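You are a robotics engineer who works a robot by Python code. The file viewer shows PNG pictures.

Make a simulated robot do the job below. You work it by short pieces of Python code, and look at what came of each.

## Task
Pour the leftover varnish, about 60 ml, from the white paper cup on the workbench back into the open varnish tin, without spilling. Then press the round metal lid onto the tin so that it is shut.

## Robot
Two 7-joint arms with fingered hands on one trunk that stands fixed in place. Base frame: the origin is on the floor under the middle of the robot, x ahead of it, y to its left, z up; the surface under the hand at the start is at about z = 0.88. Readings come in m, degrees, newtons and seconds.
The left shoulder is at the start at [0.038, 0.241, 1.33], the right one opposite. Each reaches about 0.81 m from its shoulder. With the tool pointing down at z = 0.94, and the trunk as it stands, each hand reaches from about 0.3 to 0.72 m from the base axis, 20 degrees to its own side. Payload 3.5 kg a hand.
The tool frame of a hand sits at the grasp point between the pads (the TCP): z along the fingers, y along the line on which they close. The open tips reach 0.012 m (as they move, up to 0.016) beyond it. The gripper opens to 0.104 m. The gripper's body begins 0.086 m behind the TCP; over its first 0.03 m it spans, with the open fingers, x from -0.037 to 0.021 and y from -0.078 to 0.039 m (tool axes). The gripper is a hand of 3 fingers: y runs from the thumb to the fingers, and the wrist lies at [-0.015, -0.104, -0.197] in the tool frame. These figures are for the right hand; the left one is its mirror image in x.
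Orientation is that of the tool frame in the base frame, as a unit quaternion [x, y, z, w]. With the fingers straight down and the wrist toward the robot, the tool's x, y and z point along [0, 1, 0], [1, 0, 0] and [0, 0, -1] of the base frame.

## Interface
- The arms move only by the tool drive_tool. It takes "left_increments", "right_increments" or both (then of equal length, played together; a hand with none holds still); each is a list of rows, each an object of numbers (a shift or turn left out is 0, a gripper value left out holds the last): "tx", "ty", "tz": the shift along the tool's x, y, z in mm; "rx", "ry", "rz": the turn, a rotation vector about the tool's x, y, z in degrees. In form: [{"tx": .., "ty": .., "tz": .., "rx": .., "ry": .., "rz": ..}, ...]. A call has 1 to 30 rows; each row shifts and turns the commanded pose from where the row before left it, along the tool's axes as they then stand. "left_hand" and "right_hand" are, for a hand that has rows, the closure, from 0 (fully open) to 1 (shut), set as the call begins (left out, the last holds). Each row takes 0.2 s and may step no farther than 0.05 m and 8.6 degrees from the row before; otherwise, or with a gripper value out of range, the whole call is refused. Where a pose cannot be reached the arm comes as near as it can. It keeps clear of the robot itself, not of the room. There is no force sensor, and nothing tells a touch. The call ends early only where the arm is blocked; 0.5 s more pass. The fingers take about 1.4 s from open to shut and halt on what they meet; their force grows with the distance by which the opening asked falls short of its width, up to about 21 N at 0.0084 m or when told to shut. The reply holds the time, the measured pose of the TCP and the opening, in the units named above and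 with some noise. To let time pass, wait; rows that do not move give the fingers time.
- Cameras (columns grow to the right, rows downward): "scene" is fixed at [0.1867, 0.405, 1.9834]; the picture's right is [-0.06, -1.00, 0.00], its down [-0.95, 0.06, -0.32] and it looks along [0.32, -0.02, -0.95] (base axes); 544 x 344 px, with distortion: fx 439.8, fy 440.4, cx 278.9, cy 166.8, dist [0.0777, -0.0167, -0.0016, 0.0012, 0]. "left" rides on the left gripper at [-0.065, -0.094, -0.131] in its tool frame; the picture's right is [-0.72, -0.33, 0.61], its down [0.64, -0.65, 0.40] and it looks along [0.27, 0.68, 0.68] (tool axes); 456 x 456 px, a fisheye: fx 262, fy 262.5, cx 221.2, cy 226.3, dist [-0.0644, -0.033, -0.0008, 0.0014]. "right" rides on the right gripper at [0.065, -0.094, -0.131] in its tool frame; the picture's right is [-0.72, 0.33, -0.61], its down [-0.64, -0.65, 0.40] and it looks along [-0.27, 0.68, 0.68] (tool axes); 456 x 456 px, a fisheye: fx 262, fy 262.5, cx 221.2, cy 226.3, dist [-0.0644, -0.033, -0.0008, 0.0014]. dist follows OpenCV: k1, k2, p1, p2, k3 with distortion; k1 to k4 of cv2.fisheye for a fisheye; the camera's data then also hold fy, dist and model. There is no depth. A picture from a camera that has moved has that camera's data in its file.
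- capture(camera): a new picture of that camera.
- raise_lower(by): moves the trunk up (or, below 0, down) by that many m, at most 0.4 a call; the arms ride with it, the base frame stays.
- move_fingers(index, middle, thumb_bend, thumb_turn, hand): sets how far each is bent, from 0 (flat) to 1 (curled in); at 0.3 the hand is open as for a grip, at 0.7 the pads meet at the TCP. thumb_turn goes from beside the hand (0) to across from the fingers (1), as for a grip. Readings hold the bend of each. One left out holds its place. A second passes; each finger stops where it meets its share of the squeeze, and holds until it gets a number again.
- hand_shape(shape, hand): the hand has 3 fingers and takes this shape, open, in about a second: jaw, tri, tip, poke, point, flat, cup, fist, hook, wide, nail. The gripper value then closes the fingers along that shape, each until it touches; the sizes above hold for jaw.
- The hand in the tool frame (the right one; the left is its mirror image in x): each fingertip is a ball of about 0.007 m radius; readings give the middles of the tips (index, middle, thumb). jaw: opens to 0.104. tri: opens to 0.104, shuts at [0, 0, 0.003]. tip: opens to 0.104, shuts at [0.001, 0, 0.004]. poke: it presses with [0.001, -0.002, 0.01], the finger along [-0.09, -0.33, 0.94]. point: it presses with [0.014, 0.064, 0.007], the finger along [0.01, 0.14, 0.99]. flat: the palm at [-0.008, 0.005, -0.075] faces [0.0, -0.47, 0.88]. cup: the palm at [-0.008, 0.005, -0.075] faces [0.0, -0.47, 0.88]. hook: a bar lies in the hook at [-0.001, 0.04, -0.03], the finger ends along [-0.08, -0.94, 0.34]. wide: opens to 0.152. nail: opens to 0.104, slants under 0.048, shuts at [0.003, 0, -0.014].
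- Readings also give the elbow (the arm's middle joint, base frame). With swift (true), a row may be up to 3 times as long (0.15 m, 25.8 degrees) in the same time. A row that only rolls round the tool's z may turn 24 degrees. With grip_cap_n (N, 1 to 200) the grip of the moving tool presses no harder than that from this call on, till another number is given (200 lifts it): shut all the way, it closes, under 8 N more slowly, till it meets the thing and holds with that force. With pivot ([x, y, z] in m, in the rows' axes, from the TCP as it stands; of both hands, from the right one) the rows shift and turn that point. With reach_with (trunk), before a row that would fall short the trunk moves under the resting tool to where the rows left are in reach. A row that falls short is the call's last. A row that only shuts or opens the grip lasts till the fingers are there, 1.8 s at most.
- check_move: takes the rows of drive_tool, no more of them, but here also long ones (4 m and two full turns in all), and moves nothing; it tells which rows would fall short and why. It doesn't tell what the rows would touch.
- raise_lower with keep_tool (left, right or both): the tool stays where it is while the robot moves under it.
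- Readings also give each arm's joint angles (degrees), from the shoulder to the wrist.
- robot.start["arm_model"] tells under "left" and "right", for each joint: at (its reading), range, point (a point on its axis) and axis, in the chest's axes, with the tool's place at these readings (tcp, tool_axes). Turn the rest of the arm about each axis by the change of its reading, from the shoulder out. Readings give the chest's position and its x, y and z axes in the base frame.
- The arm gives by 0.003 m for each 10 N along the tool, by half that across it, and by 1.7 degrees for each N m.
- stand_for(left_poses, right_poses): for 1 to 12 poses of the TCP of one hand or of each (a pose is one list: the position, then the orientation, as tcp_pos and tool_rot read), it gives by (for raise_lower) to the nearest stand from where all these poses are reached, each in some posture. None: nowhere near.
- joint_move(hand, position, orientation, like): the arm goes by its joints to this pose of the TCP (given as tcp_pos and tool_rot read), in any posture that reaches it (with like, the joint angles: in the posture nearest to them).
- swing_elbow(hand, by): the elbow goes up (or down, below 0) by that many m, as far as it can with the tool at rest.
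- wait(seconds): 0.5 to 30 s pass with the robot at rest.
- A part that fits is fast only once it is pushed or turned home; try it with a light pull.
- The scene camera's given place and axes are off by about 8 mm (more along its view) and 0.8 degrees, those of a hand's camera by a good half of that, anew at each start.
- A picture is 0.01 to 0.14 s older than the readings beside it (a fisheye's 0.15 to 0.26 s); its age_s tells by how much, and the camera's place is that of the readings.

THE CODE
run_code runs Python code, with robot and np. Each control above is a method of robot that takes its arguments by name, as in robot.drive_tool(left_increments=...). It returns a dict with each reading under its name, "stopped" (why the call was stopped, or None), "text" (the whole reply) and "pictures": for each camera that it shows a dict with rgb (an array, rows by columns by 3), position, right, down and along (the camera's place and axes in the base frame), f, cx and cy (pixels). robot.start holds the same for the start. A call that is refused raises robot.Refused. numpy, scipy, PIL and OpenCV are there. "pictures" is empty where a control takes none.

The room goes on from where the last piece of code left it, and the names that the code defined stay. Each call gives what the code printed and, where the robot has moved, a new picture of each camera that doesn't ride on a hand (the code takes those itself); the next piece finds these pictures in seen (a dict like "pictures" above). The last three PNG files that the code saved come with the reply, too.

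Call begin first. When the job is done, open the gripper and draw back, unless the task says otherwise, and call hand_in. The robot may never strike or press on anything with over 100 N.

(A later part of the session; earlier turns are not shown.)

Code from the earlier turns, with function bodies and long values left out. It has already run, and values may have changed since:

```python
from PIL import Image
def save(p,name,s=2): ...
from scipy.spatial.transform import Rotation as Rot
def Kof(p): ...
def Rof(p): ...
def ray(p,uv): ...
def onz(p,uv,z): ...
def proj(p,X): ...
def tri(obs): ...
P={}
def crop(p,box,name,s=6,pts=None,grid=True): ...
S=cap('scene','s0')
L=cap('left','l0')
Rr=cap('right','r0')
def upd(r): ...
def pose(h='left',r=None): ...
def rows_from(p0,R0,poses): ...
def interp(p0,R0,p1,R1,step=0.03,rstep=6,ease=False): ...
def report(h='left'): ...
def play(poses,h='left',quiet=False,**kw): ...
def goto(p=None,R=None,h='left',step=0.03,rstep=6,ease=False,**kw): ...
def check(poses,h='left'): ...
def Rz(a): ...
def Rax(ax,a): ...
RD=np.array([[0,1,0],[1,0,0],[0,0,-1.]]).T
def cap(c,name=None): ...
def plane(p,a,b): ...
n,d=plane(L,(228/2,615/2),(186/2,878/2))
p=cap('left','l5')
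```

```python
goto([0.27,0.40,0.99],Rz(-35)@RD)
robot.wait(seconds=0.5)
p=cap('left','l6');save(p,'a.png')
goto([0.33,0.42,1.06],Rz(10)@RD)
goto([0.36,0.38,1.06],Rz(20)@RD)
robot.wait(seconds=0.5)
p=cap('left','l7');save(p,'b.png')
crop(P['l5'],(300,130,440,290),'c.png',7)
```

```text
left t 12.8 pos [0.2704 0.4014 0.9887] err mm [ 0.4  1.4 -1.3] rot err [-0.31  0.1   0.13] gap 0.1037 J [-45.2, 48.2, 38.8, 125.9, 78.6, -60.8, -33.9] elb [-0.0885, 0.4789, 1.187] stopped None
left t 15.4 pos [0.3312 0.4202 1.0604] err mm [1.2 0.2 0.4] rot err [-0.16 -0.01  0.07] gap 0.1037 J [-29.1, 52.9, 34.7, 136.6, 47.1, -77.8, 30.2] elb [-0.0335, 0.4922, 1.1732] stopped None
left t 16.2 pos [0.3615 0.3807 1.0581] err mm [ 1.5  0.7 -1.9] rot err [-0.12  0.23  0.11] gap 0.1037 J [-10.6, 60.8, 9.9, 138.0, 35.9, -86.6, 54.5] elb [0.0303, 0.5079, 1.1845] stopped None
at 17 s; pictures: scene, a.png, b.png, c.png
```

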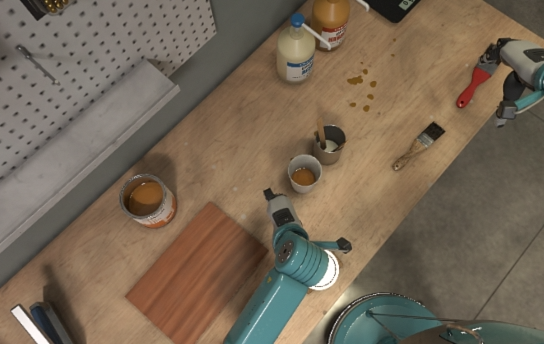

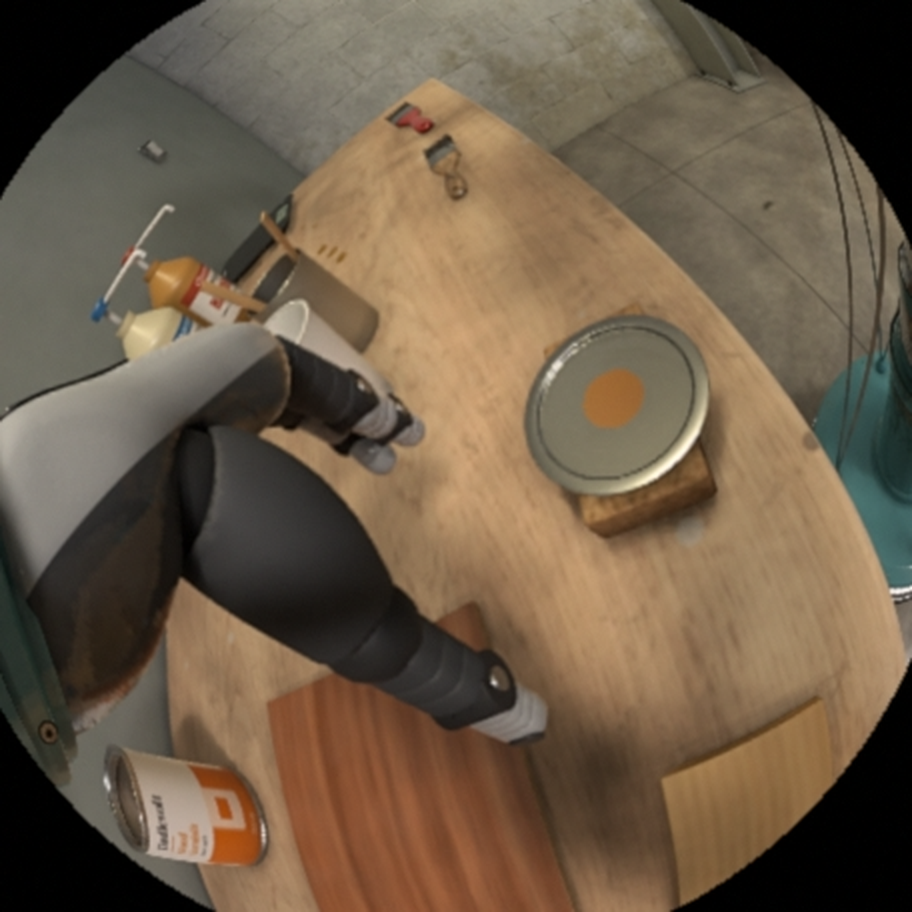

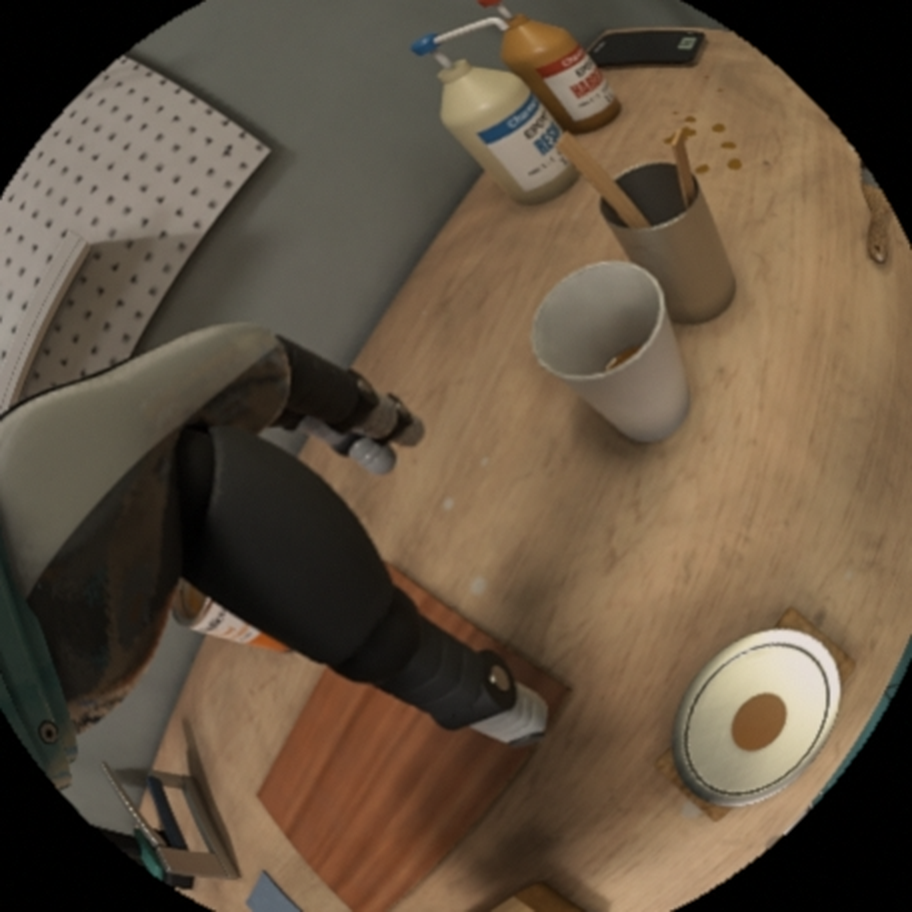

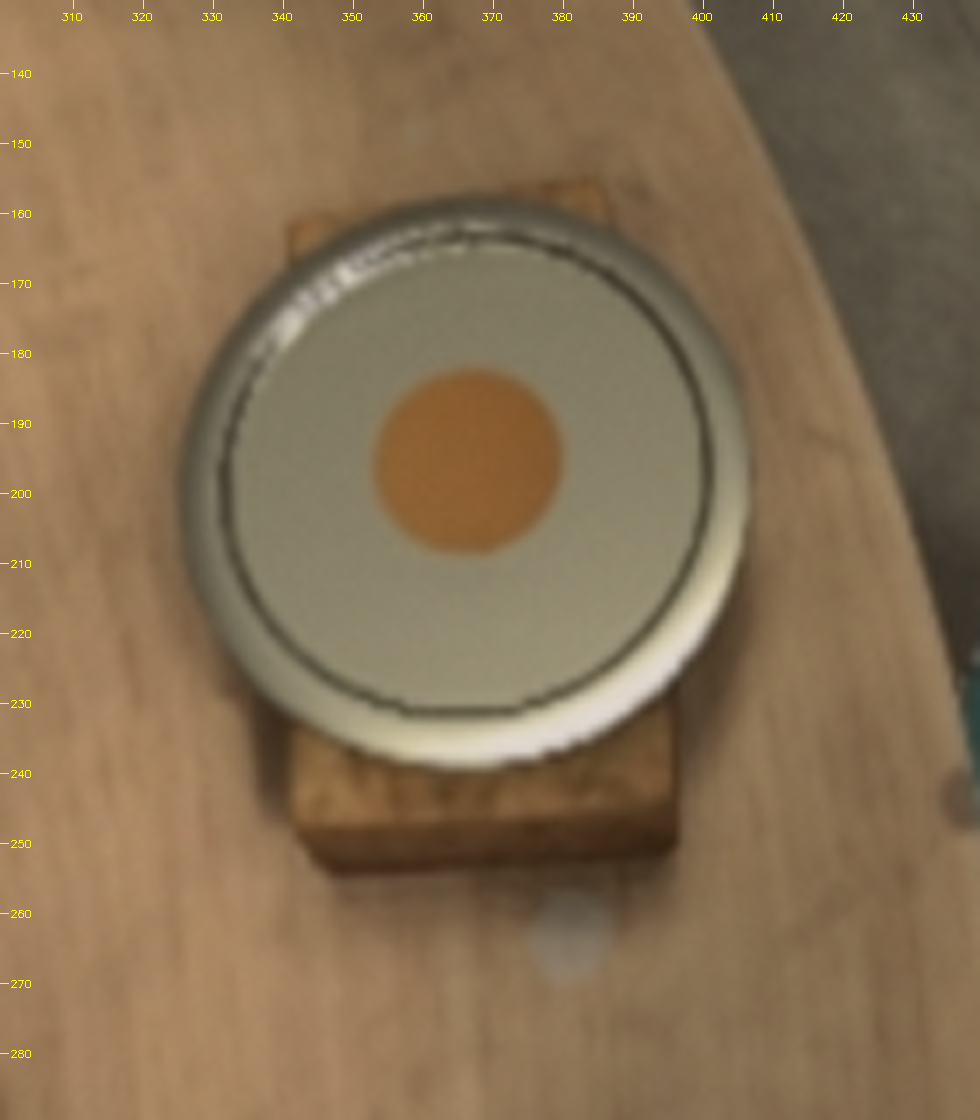

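```python
from scipy.optimize import least_squares
F={
'A':dict(s1=(632,605),l0=(524,668),l1=(777,498),l2=(848,574),l3=(745,492),l4=(486,623),l6=(269,703)),
'B':dict(s1=(805,750),l0=(682,689),l1=(841,672),l3=(871,718),l4=(745,679),l5=(567,532),l6=(474,602),l7=(571,688)),
'C':dict(s1=(376,890),l0=(466,864),l1=(524,631),l2=(484,619),l3=(409,718),l5=(329,895),l7=(259,796)),
'D':dict(l0=(597,904),l1=(565,796),l2=(462,834)),
'sp1':dict(s1=(730,650),l0=(601,658),l1=(833,567),l2=(868,693),l3=(844,576),l4=(610,617),l5=(433,528),l7=(478,585)),
'sp2':dict(s1=(706,568),l0=(558,616),l1=(838,488),l3=(835,459),l4=(545,543),l5=(374,496),l7=(448,504)),
'sp3':dict(s1=(900,872),l0=(776,718),l5=(763,527),l6=(690,530)),
'dot':dict(s1=(954,805),l0=(792,656),l5=(733,391),l6=(613,398),l7=(759,721)),
'peg':dict(s1=(650,97),l4=(266,194),l5=(131,291),l7=(271,151),r0=(113,116)),
'drop':dict(s1=(1099,325),l0=(686,317),l7=(734,163),r0=(191,462)),
'drop2':dict(s1=(1058,314),l0=(662,328),l7=(702,169),r0=(176,435)),
'drop3':dict(s1=(1120,252),l0=(665,280),l7=(718,128),l4=(697,131),r0=(241,437)),
'hole':dict(s1=(1188,497),l0=(799,355),l4=(869,211),l5=(619,137),l6=(458,191),l7=(878,251),r0=(148,609)),
'E':dict(s1=(772,939),l1=(737,803),l5=(682,738),l6=(663,777)),
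'G':dict(s1=(836,1003),l0=(757,812),l1=(733,857),l5=(814,714),l6=(822,699)),
'pump':dict(s1=(892,60),l0=(452,263),l4=(417,72),l5=(231,169),l6=(99,310),l7=(425,44),r0=(207,180)),
'shelf':dict(s1=(540,268),l1=(727,99),l4=(84,278),l7=(93,246)),
}
OBS=[(k,v,(np.array(uv)+.5)/(3 if v[0]=='s' else 2)-.5) for k,o in F.items() for v,uv in o.items()]
names=list(F)
def adj(p,d):
    q=dict(p);R=Rof(p);R2=R@Rot.from_rotvec(d[3:6]).as_matrix()
    q['position']=np.array(p['position'])+R@d[:3];q['right'],q['down'],q['along']=R2.T;return q
X0=np.array([tri([(P[v],uv) for k2,v,uv in OBS if k2==k])[0] for k in names])
views=sorted(set(v for _,v,_ in OBS))
def unpack(x):
    D={'s':x[0:6],'l':x[6:12],'r':x[12:18]};V=x[18:18+6*len(views)].reshape(-1,6);X=x[18+6*len(views):].reshape(-1,3);return D,V,X
def res(x):
    D,V,X=unpack(x)
    C={v:adj(P[v],D[v[0]]+V[i]) for i,v in enumerate(views)}
    r=[(proj(C[v],X[names.index(k)])-uv)/0.6 for k,v,uv in OBS]
    r.append(D['s']/np.r_[.008,.008,.012,[np.radians(.8)]*3])
    for c in 'lr': r.append(D[c]/np.r_[[.004]*3,[np.radians(.5)]*3])
    r.append((V/np.r_[[.0007]*3,[np.radians(.12)]*3]).ravel())
    return np.concatenate(r)
sol=least_squares(res,np.r_[np.zeros(18+6*len(views)),X0.ravel()],loss='soft_l1',x_scale=0.01)
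DD,V,X=unpack(sol.x)
for c in DD: print(c,DD[c][:3]*1000,np.degrees(DD[c][3:]))
for k,x in zip(names,X): print(k,x)
rr=sol.fun[:2*len(OBS)].reshape(-1,2)*.6
print('rms',np.sqrt((rr**2).mean()));print([(k,v,np.round(e,1)) for (k,v,_),e in zip(OBS,rr) if np.linalg.norm(e)>1.2])
print(np.c_[V[:,:3]*1000,np.degrees(V[:,3:])].round(2))
```

```text
s [ 0.1605  1.2915 -4.5489] [-0.479  -0.073  -0.3637]
l [ 1.3329 -0.144   4.7563] [-0.3031  0.241   0.4303]
r [ 2.1791  1.4833 -3.9927] [ 0.3098 -0.095  -0.2599]
A [0.4574 0.5669 0.8909]
B [0.3287 0.4223 0.8859]
C [0.2384 0.7657 0.8912]
D [0.1073 0.6207 0.891 ]
sp1 [0.4149 0.4826 0.8869]
sp2 [0.4885 0.5023 0.8871]
sp3 [0.2289 0.3523 0.8843]
dot [0.2763 0.3068 0.9159]
peg [0.796  0.5157 1.1208]
drop [0.6995 0.1388 0.8858]
drop2 [0.7131 0.1744 0.8845]
drop3 [0.7735 0.1119 0.8839]
hole [0.5289 0.078  0.8889]
E [0.1861 0.4557 0.9126]
G [0.1358 0.4077 0.916 ]
pump [0.8304 0.3291 1.1051]
shelf [0.6011 0.5749 1.2203]
rms 0.4065239889301499
[('peg', 'r0', array([-0.8, -0.9])), ('hole', 'l0', array([0., 2.])), ('E', 'l1', array([-1.4,  0.3])), ('shelf', 'l4', array([1.1, 1.1])), ('shelf', 'l7', array([-1.5, -1.1]))]
[[ 0.04  0.25 -0.01 -0.1   0.02  0.06]
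 [-0.01 -0.13  0.17  0.05 -0.01 -0.04]
 [ 0.13 -0.18  0.02  0.01  0.02 -0.03]
 [-0.39  0.16 -0.36 -0.01 -0.01  0.09]
 [ 0.34  0.1   0.62  0.04  0.06 -0.05]
 [-0.18 -0.2  -0.69  0.02 -0.1  -0.03]
 [-0.21 -0.02  0.24  0.02 -0.02  0.02]
 [ 0.3   0.02  0.04 -0.05  0.04  0.02]
 [ 0.06  0.04 -0.09  0.02 -0.01 -0.01]
 [ 0.    0.01 -0.01 -0.01 -0.   -0.01]]
at 17 s; pictures: none, as the robot has not moved
```

```python
C={v:adj(P[v],DD[v[0]]+V[i]) for i,v in enumerate(views)}
def cc(c,name=None):
    p=cap(c,name);q=adj(p,DD[c[0]])
    if name: C[name]=q
    return q
def circ(c,r,n=120,nrm=(0,0,1)):
    nrm=np.array(nrm,float);nrm/=np.linalg.norm(nrm)
    a=np.cross(nrm,[0,1,0.]) if abs(nrm[1])<.9 else np.cross(nrm,[1.,0,0]);a/=np.linalg.norm(a);b=np.cross(nrm,a)
    t=np.linspace(0,2*np.pi,n,endpoint=False)
    return np.array(c)+r*(np.outer(np.cos(t),a)+np.outer(np.sin(t),b))
def fitcirc(data,x0):
    def f(x):
        out=[]
        for v,pts in data.items():
            s=3 if v[0]=='s' else 2
            q=proj(C[v],circ(x[:3],x[3],1500))
            for uv in pts:
                u=(np.array(uv)+.5)/s-.5
                i=np.argmin(np.linalg.norm(q-u,axis=1));t=q[(i+1)%1500]-q[i-1];t/=np.linalg.norm(t)
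                out.append((u-q[i])@np.array([-t[1],t[0]]))
        return np.array(out)
    s=least_squares(f,x0,x_scale=.01,diff_step=1e-4);print(s.x,'rms',np.sqrt((s.fun**2).mean()));return s.x
cuprim=fitcirc({'l7':[(533,335),(610,261),(665,300),(580,379),(645,345),(560,283)],'l4':[(637,308),(705,249),(767,300),(695,362)],'l5':[(380,278),(450,208),(469,222),(400,294)],'l0':[(613,490),(656,445),(691,478),(645,527)],'s1':[(864,513),(915,463),(966,513),(913,564)]},[.51,.325,.98,.04])
tinrim=fitcirc({'l1':[(571,425),(628,368),(683,415),(622,479)],'l2':[(601,410),(692,317),(773,400),(680,486)],'l3':[(413,450),(510,333),(566,385),(470,498)],'s1':[(358,595),(432,521),(499,580),(425,659)]},[.457,.705,.99,.05])
lidrim=fitcirc({'l5':[(651,400),(735,315),(815,395),(733,479)],'l6':[(525,418),(635,315),(710,390),(605,495)],'l7':[(673,738),(785,628),(843,690),(733,806)],'s1':[(894,805),(956,742),(1018,806),(956,870)]},[.276,.307,.915,.05])
def mosaic(vs,pts3,name,half=55,s=5,center=None,cols=3):
    ims=[]
    for v in vs:
        p=C[v] if isinstance(v,str) else v
        q=np.atleast_2d(proj(p,pts3));c=q.mean(0) if center is None else proj(p,center)
        H,W=p['rgb'].shape[:2]
        x0=int(np.clip(c[0]-half,0,W-2*half));y0=int(np.clip(c[1]-half,0,H-2*half))
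        ims.append(crop(p,(x0,y0,x0+2*half,y0+2*half),None,s,q))
    while len(ims)%cols: ims.append(ims[0]*0)
    Image.fromarray(np.vstack([np.hstack(ims[i:i+cols]) for i in range(0,len(ims),cols)])).save(name)
ZT=0.885
mosaic(['l7','l4','l5','l0','s1'],np.r_[circ(cuprim[:3],cuprim[3],40),circ([*cuprim[:2],ZT],.027,30)],'a.png')
mosaic(['l1','l2','l3','l5','l6','s1'],np.r_[circ(tinrim[:3],tinrim[3],40),circ([*tinrim[:2],ZT],tinrim[3],40)],'b.png',half=62,s=4)
mosaic(['l5','l6','l7','s1'],circ(lidrim[:3],lidrim[3],40),'c.png',cols=2)
```

```text
[0.5003 0.3261 0.983  0.0409] rms 0.7259545984192193
[0.4523 0.7051 0.9966 0.0542] rms 0.26383396871843956
[0.2761 0.306  0.9161 0.0494] rms 0.4572867306812227
at 17 s; pictures: a.png, b.png, c.png
```

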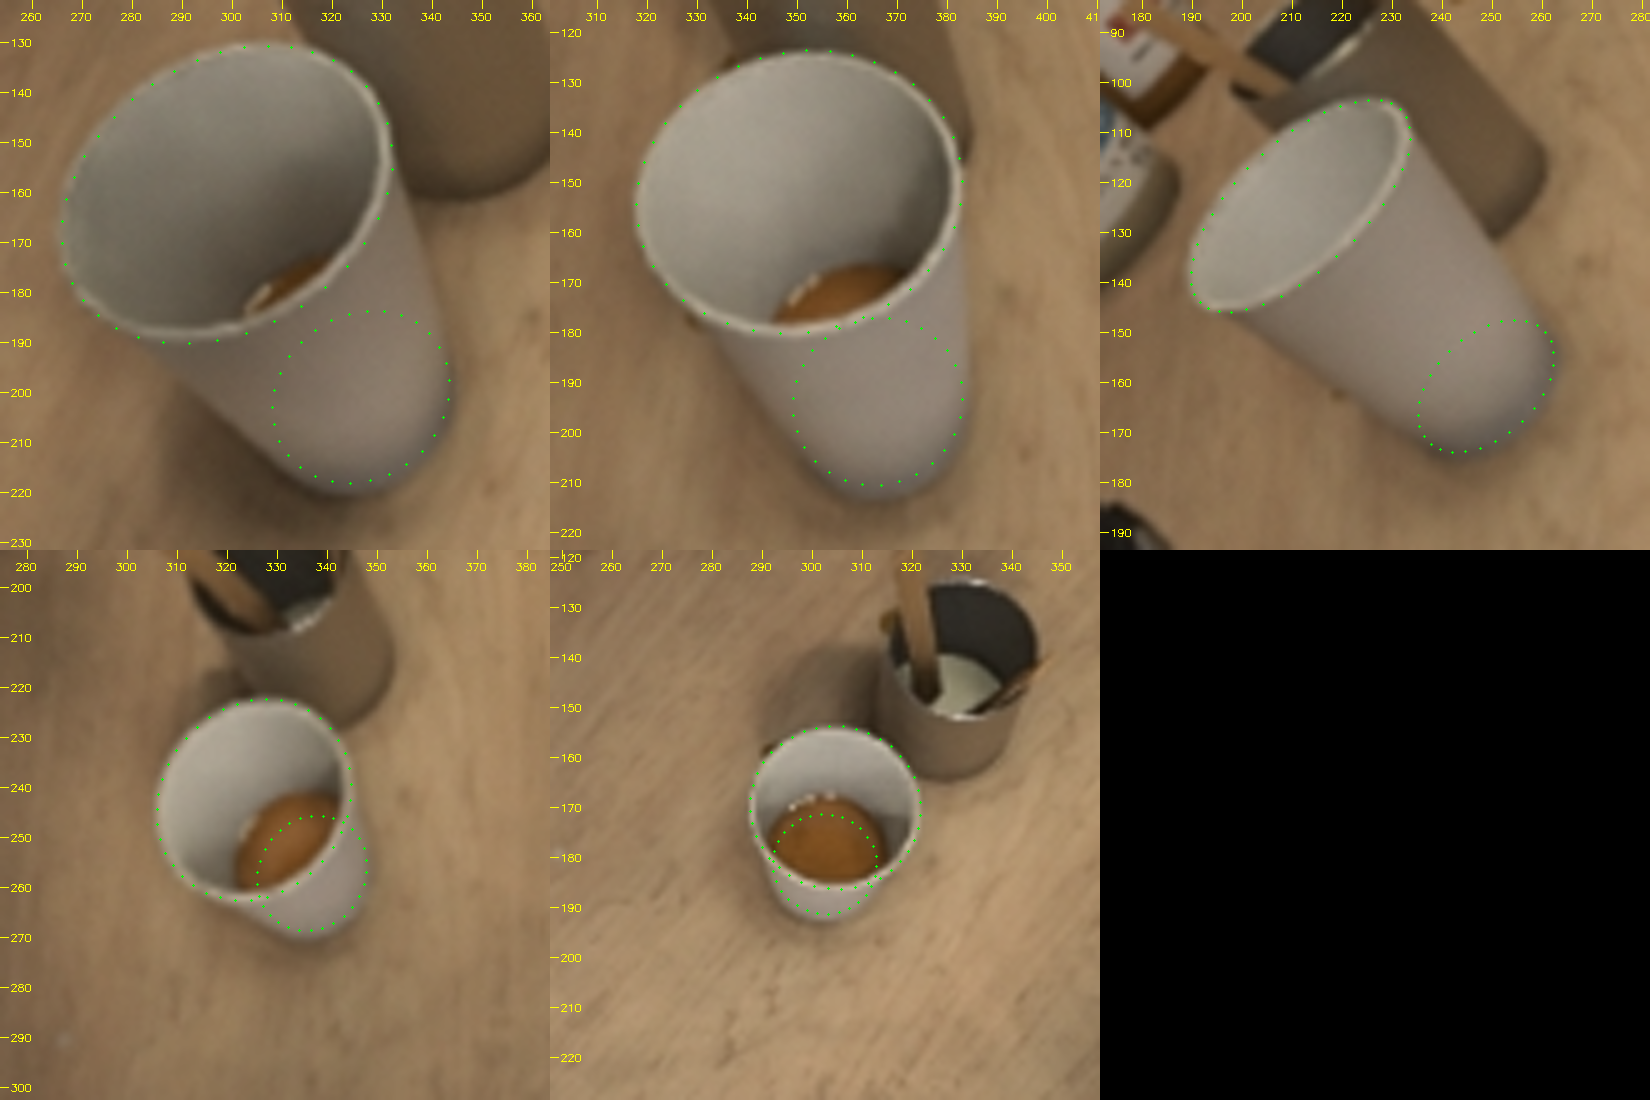

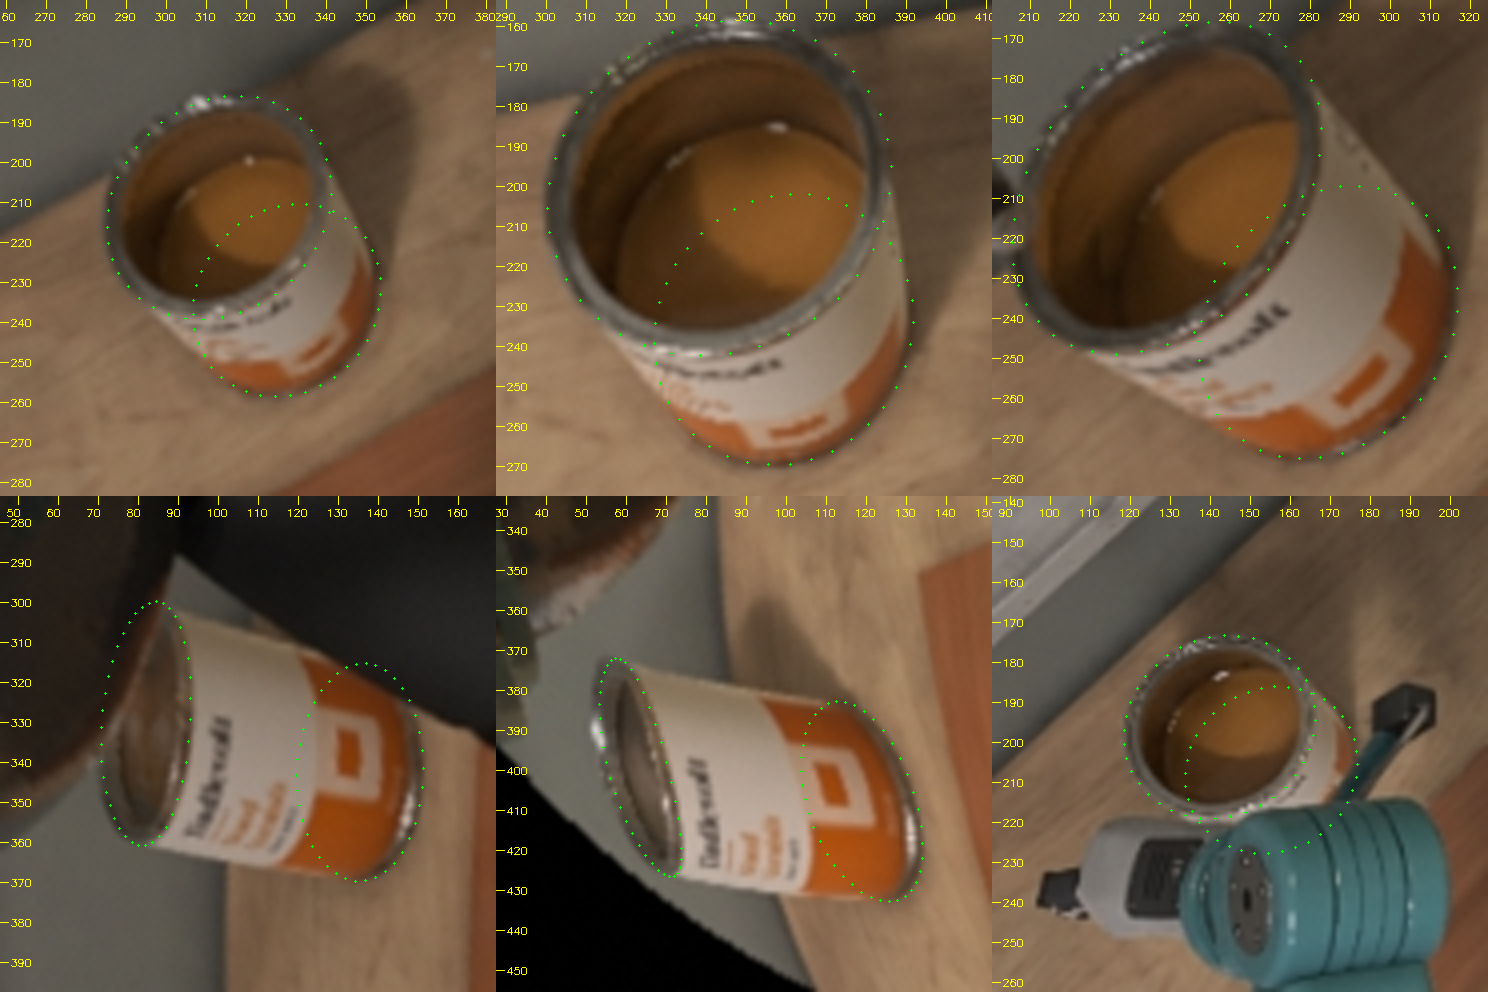

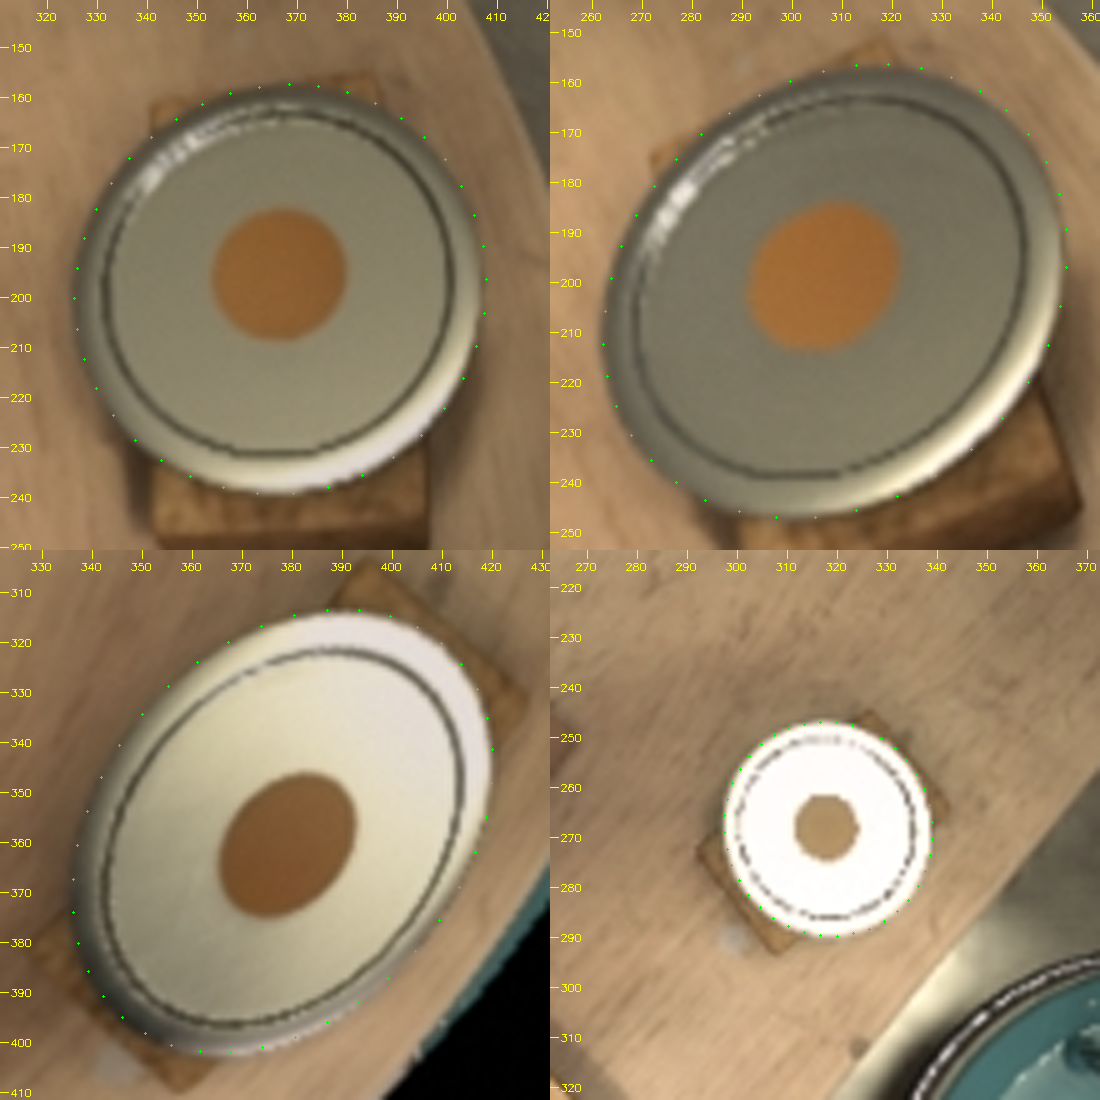

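```python
def Rside(az,pitch):
    a,b=np.radians(az),np.radians(pitch)
    z=np.array([np.cos(b)*np.cos(a),np.cos(b)*np.sin(a),-np.sin(b)]);y=np.array([-np.sin(a),np.cos(a),0]);return np.array([np.cross(y,z),y,z]).T
def dirv(az): a=np.radians(az);return np.array([np.cos(a),np.sin(a),0])
AZ,PT=-25,25
Rg=Rside(AZ,PT)
pg=np.array([cuprim[0],cuprim[1],ZT+0.05])
pre=pg-0.085*Rg[:,2]+[0,0,0.0]
WR=np.array([0.015,-0.104,-0.197]);CAM=np.array([-0.065,-0.094,-0.131])
print('pre',pre,'wrist',pre+Rg@WR,pg+Rg@WR)
def pourpose(tilt,haz,off,lip):
    # haz: azimuth of the tipping axis; off: axis azimuth minus tool-z azimuth; cup tips to the right of the axis
    R0=Rside(haz-off,PT);h=dirv(haz);b=dirv(haz-90)
    l0=np.array([0,0,0.048])+0.040*b
    T=Rax(h,tilt)
    return lip-T@l0,T@R0
tin=np.array(tinrim[:3])
for haz,off in [(45,40),(55,40),(65,40)]:
    b=dirv(haz-90)
    path=[(np.array([0.40,0.38,1.06]),Rg),(pre,Rg),(pg,Rg),(pg+[0,0,0.14],Rg)]
    for t,dz in [(0,.11),(30,.085),(65,.045),(90,.03),(125,.025)]:
        p,R=pourpose(t,haz,off,tin-0.01*b+[0,0,dz]);path.append((p,R));print(t,p,'wrist',p+R@WR,'cam',p+R@CAM)
    check(path)
```

```text
pre [0.4304 0.3587 0.9709] wrist [0.2189 0.3426 1.0406] [0.2887 0.31   1.0047]
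0 [0.417  0.7405 1.0586] wrist [0.2419 0.6207 1.1283] cam [0.3343 0.6389 1.1729]
30 [0.4038 0.7536 1.06  ] wrist [0.257  0.6056 1.14  ] cam [0.3602 0.6129 1.1523]
65 [0.4026 0.7549 1.0576] wrist [0.2881 0.5745 1.1225] cam [0.3876 0.5855 1.0938]
90 [0.4113 0.7461 1.0666] wrist [0.3132 0.5494 1.1058] cam [0.4    0.5732 1.0533]
125 [0.4337 0.7238 1.0819] wrist [0.3425 0.5201 1.074 ] cam [0.4023 0.5708 1.0054]
every row is in reach
left fingertips at the last pose, as now bent (base frame): [[0.483, 0.735, 1.113], [0.473, 0.739, 1.126], [0.389, 0.718, 1.044]]
0 [0.4114 0.7338 1.0586] wrist [0.2597 0.5855 1.1283] cam [0.3476 0.6194 1.1729]
30 [0.3961 0.7445 1.06  ] wrist [0.2773 0.5732 1.14  ] cam [0.3776 0.5983 1.1523]
65 [0.3947 0.7455 1.0576] wrist [0.3132 0.548  1.1225] cam [0.4094 0.5761 1.0938]
90 [0.4048 0.7384 1.0666] wrist [0.3423 0.5276 1.1058] cam [0.4237 0.5661 1.0533]
125 [0.4307 0.7202 1.0819] wrist [0.3763 0.5038 1.074 ] cam [0.4264 0.5642 1.0054]
every row is in reach
left fingertips at the last pose, as now bent (base frame): [[0.477, 0.74, 1.113], [0.467, 0.742, 1.126], [0.388, 0.707, 1.044]]
0 [0.407  0.7262 1.0586] wrist [0.2834 0.5538 1.1283] cam [0.364  0.6025 1.1729]
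30 [0.3901 0.7341 1.06  ] wrist [0.3028 0.5448 1.14  ] cam [0.3973 0.587  1.1523]
65 [0.3885 0.7349 1.0576] wrist [0.3426 0.5262 1.1225] cam [0.4324 0.5706 1.0938]
90 [0.3998 0.7296 1.0666] wrist [0.3748 0.5112 1.1058] cam [0.4483 0.5632 1.0533]
125 [0.4284 0.7162 1.0819] wrist [0.4124 0.4937 1.074 ] cam [0.4512 0.5618 1.0054]
every row is in reach
left fingertips at the last pose, as now bent (base frame): [[0.471, 0.743, 1.113], [0.46, 0.744, 1.126], [0.389, 0.696, 1.044]]
at 17 s; pictures: scene
```

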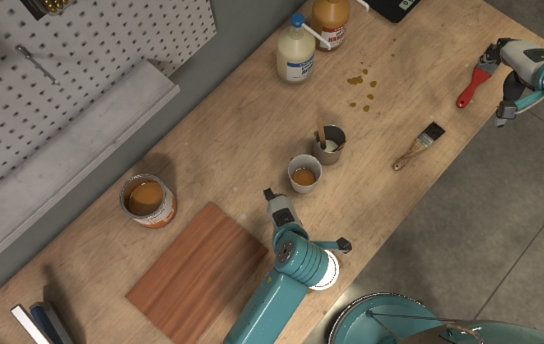

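```python
goto([0.41,0.37,1.06],Rg)
goto(pre+[-0.01,0.005,0.005],Rg,step=0.02)
robot.wait(seconds=0.5)
p=cc('left','l8');crop(p,(0,0,456,456),'a.png',2,np.r_[proj(p,circ(cuprim[:3],cuprim[3],40)),proj(p,circ([*cuprim[:2],ZT],.028,30))],grid=False)
p=cc('scene','s2');crop(p,(200,100,400,340),'b.png',4)
```

```text
left t 19.8 pos [0.4105 0.3704 1.0577] err mm [ 0.5  0.4 -2.3] rot err [-0.35 -0.09  0.15] gap 0.1037 J [-23.0, 10.0, 21.8, 133.6, 10.9, -41.1, 82.8] elb [-0.0645, 0.304, 1.0534] stopped None
left t 21.3 pos [0.42   0.3655 0.9762] err mm [-0.4  1.8  0.3] rot err [-0.05 -0.06 -0.09] gap 0.1037 J [-23.0, 10.0, 15.2, 117.6, 1.8, -24.6, 89.0] elb [-0.0666, 0.3008, 1.0518] stopped None
at 22 s; pictures: scene, a.png, b.png
```

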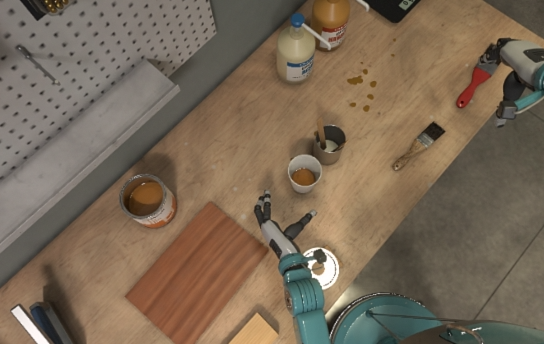

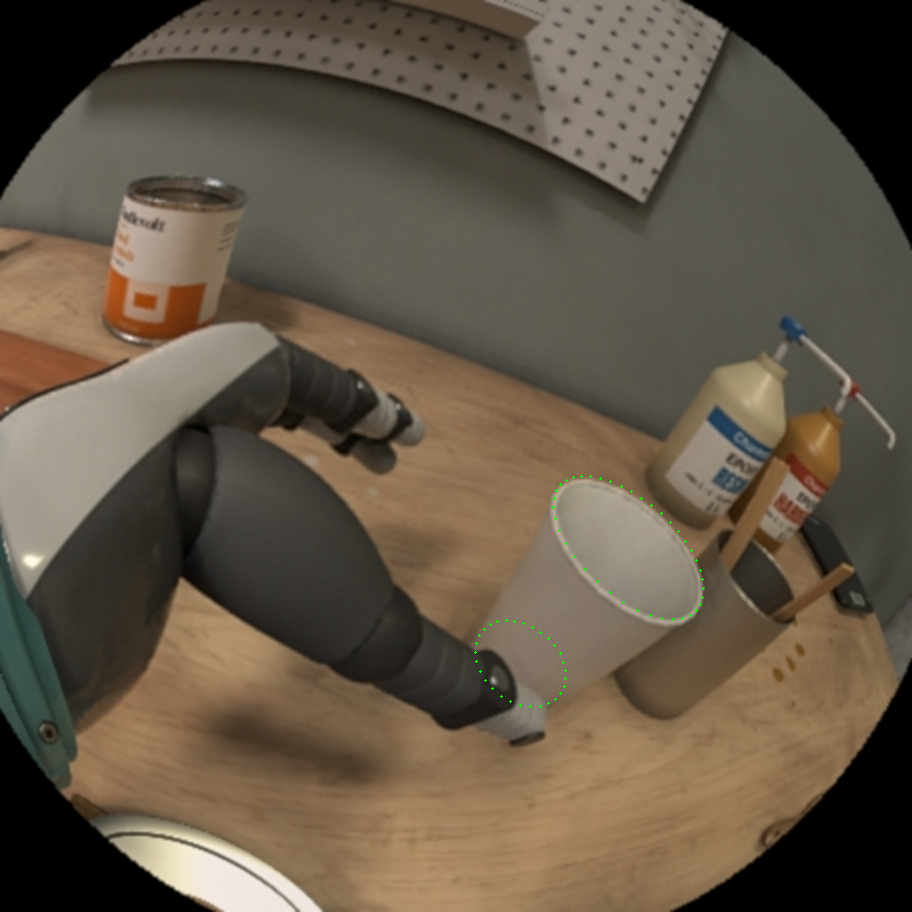

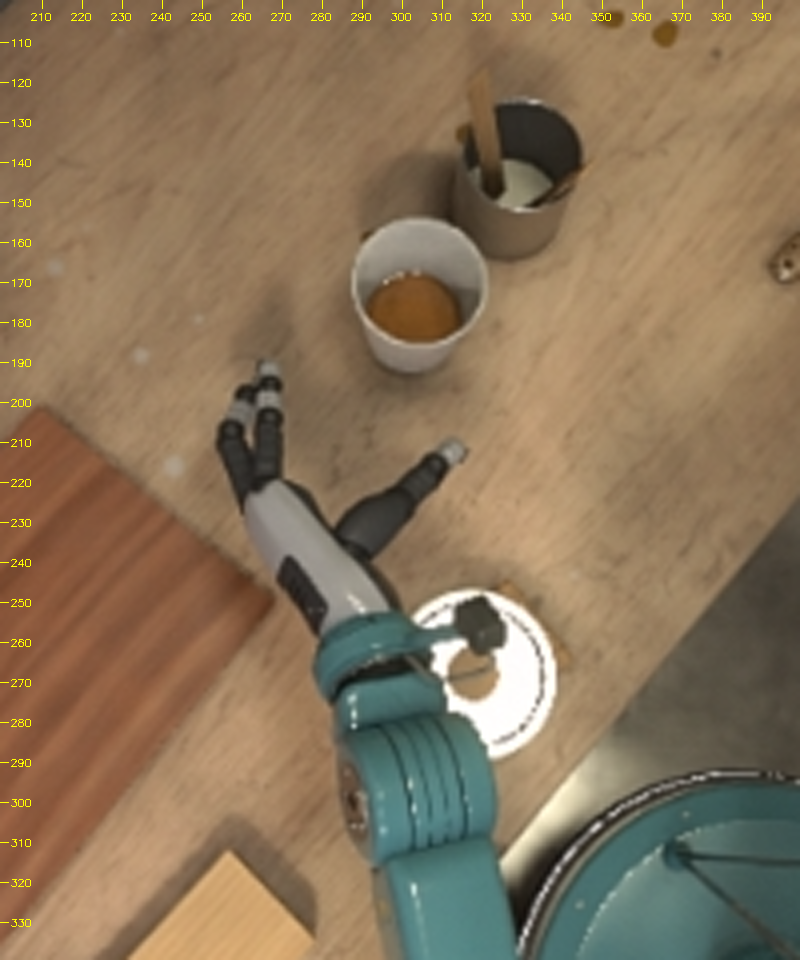

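```python
pg2=pg+0.004*dirv(AZ)
goto(pg2-0.035*Rg[:,2],Rg,step=0.012)
goto(pg2,Rg,step=0.008)
robot.wait(seconds=0.5)
p=cc('left','l9');crop(p,(0,0,456,456),'a.png',2,np.r_[proj(p,circ(cuprim[:3],cuprim[3],40)),proj(p,circ([*cuprim[:2],ZT],.028,30))],grid=False)
p=cc('scene','s2');crop(p,(240,110,370,270),'b.png',6)
```

```text
left t 23.6 pos [0.4757 0.3376 0.9492] err mm [ 0.6 -0.2 -0.6] rot err [-0.05 -0.06 -0.09] gap 0.1037 J [-11.7, 4.3, 11.8, 106.5, -3.9, -23.2, 86.0] elb [-0.0105, 0.2695, 1.0331] stopped None
left t 24.9 pos [0.5039 0.3237 0.9353] err mm [ 0.  -0.7  0.3] rot err [-0.03  0.04 -0.1 ] gap 0.1037 J [-6.1, 1.5, 11.3, 99.5, -6.6, -21.0, 84.8] elb [0.019, 0.2535, 1.0283] stopped None
at 25 s; pictures: scene, a.png, b.png
```

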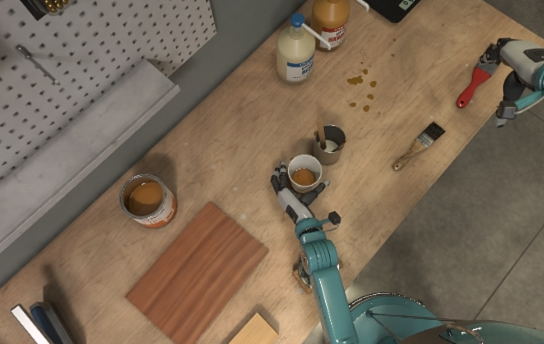

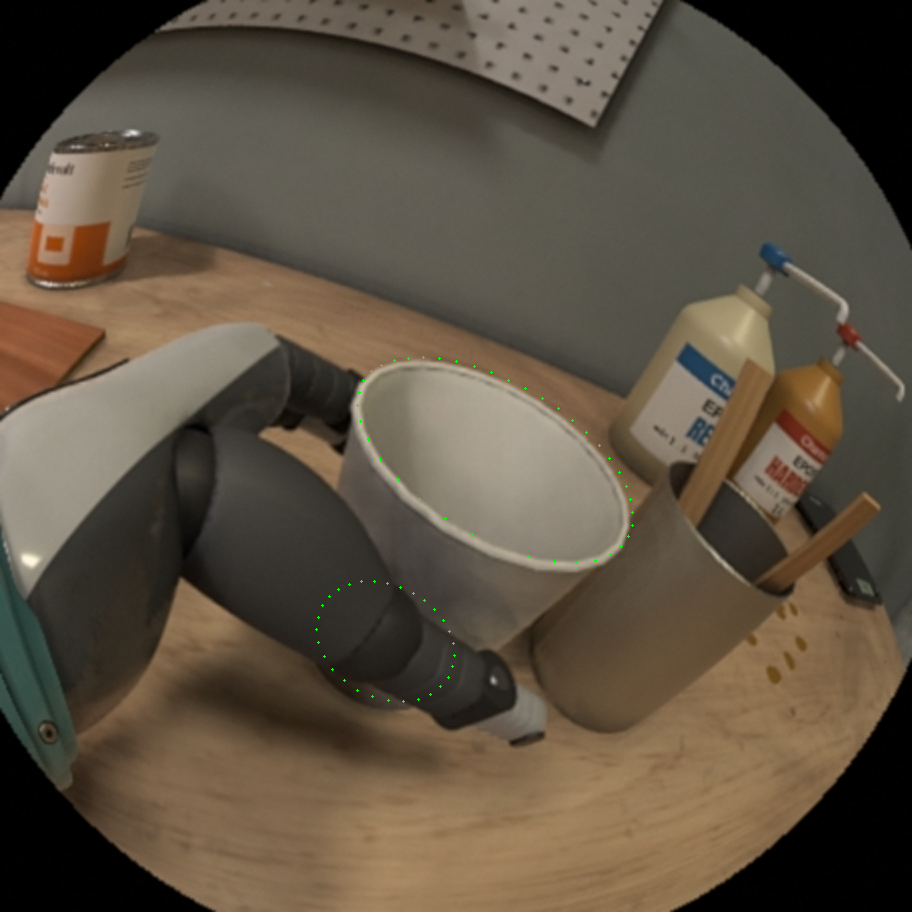

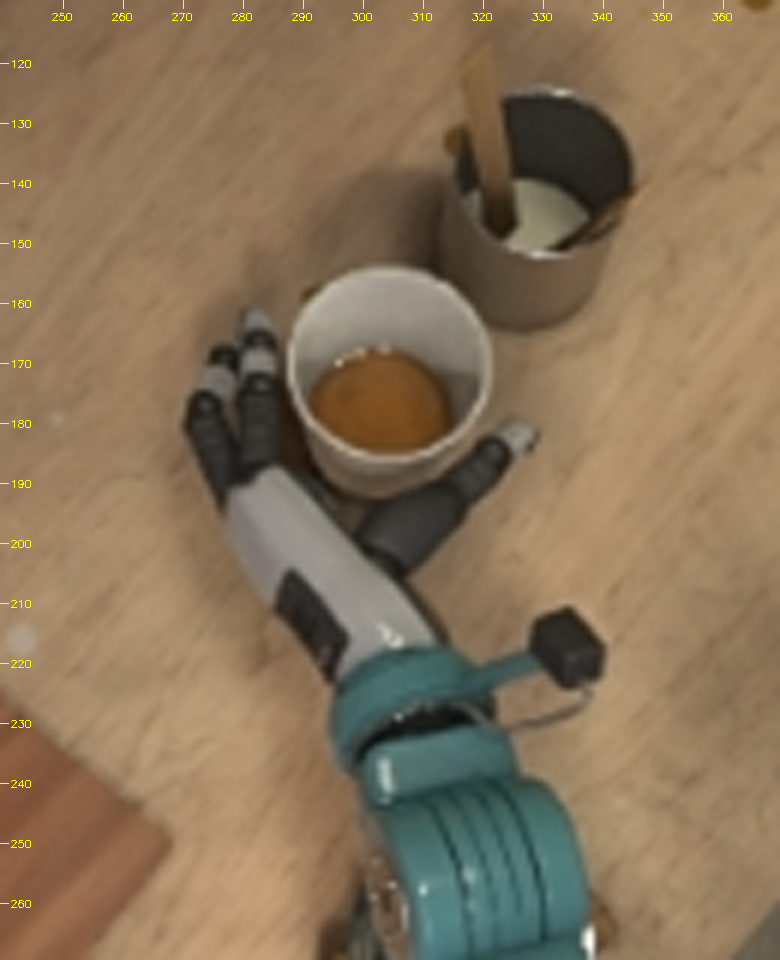

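```python
r=upd(robot.drive_tool(left_increments=[{}]*15,left_hand=1.0,grip_cap_n=5));print(r['text'])
r=upd(robot.wait(seconds=1));report();print(r['left_fingertips'],r['left_bend'])
p=cc('left','l10');crop(p,(0,0,456,456),'a.png',2,np.r_[proj(p,circ(cuprim[:3],cuprim[3],40)),proj(p,circ([*cuprim[:2],ZT],.028,30))],grid=False)
p=cc('scene','s2');crop(p,(240,110,370,270),'b.png',6)
```

```text
clock: 29.8
left_tcp_pos: [0.5038, 0.3239, 0.9356]
left_tool_rot: [0.183, 0.823, -0.117, 0.524]
left_finger_gap: 0.0603
left_shape: jaw
left_bend: [0.47, 0.48, 0.47, 1.0]
left_fingertips: [[-0.0063, 0.037, 0.0045], [0.0111, 0.0375, 0.003], [0.0005, -0.0379, 0.0033]]
left_joint angles: [-6.1, 1.5, 11.3, 99.5, -6.6, -21.1, 84.8]
left_elbow: [0.019, 0.2535, 1.0283]
right_tcp_pos: [0.5265, 0.0179, 1.301]
right_tool_rot: [0.707, 0.707, 0.0, 0.0]
right_finger_gap: 0.1036
right_shape: jaw
right_bend: [0.3, 0.3, 0.3, 0.97]
right_fingertips: [[0.0065, 0.0579, 0.003], [-0.0116, 0.0597, 0.0041], [0.0002, -0.0589, 0.0018]]
right_joint angles: [117.3, 7.5, -91.3, 78.8, -101.6, 84.8, -108.1]
right_elbow: [0.3129, -0.2511, 1.4547]
left joints allow a turn about the tool's z of: [300.0, -20.0]
trunk travel left (down, up): [-0.425, 0.329]
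chest position: [0.0183, -0.0004, 1.3308]
chest axes: [[0.9988, 0.0, -0.0493], [0.0, 1.0, 0.0], [0.0493, 0.0, 0.9988]]
left t 30.8 pos [0.5038 0.3239 0.9356] err mm [-0.1 -0.5  0.6] rot err [-0.03  0.04 -0.1 ] gap 0.0601 J [-6.1, 1.5, 11.3, 99.5, -6.6, -21.1, 84.8] elb [0.019, 0.2535, 1.0283] stopped None
[[-0.0063, 0.037, 0.0045], [0.0111, 0.0375, 0.003], [0.0005, -0.0379, 0.0033]] [0.47, 0.48, 0.47, 1.0]
at 31 s; pictures: scene, a.png, b.png
```

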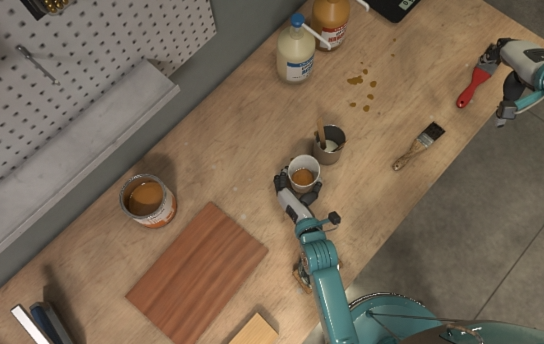

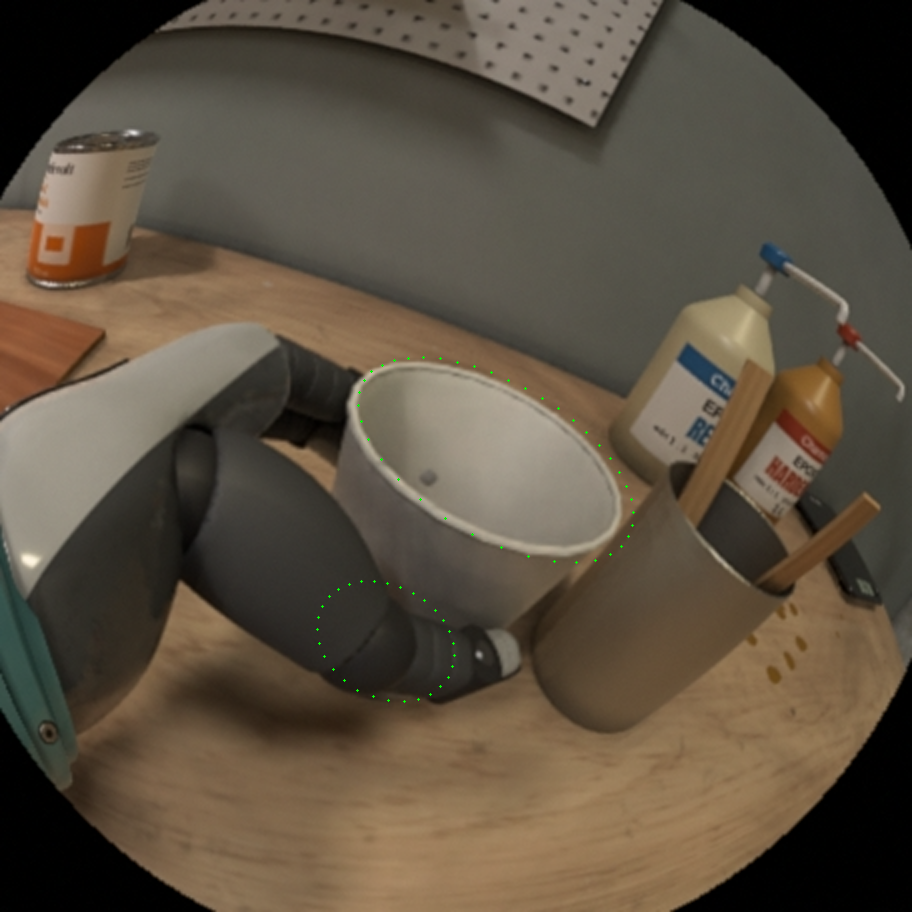

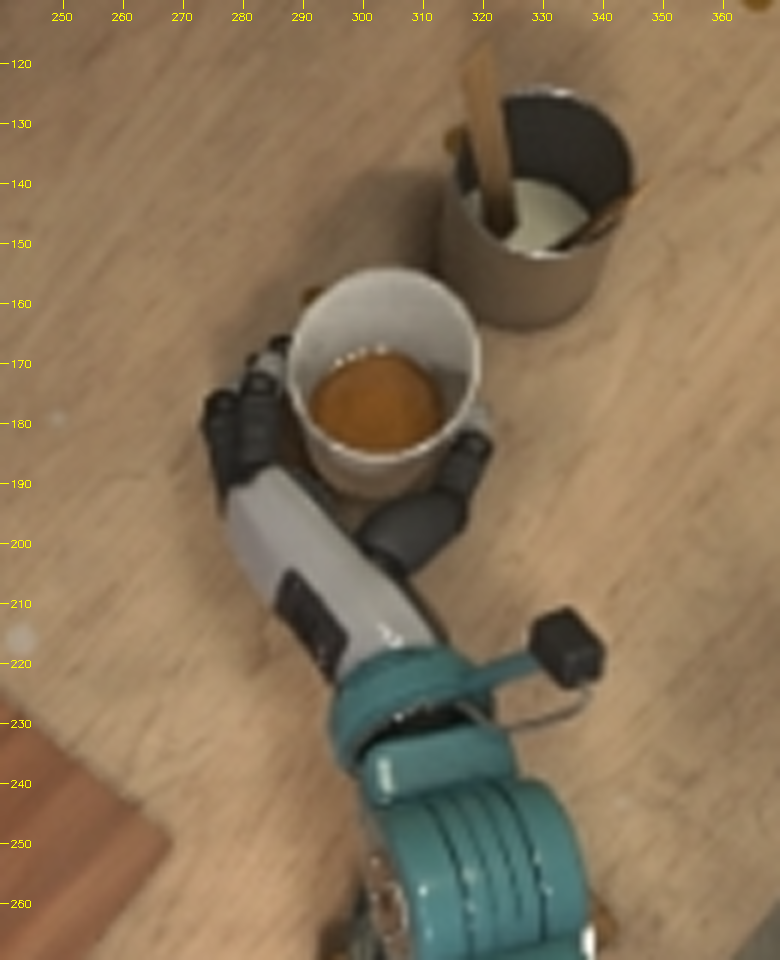

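```python
goto(pg2+[0,0,0.03],Rg,step=0.006,ease=True)
r=upd(robot.wait(seconds=1));report()
p=cc('left','l11')
a=crop(C['l10'],(140,150,340,380),None,4);b=crop(p,(140,150,340,380),None,4)
Image.fromarray(np.hstack([a,b])).save('a.png')
p=cc('scene','s2');crop(p,(240,110,370,270),'b.png',6)
```

```text
left t 32.9 pos [0.5039 0.3258 0.9652] err mm [0.  1.4 0.2] rot err [-0.03  0.04 -0.1 ] gap 0.0595 J [-6.5, 3.3, 10.3, 105.7, -6.6, -27.3, 86.6] elb [0.0165, 0.2612, 1.0261] stopped None
left t 33.9 pos [0.5039 0.3258 0.9651] err mm [0.  1.4 0.1] rot err [-0.03  0.04 -0.1 ] gap 0.0595 J [-6.5, 3.3, 10.3, 105.7, -6.6, -27.3, 86.6] elb [0.0165, 0.2612, 1.0261] stopped None
at 34 s; pictures: scene, a.png, b.png
```

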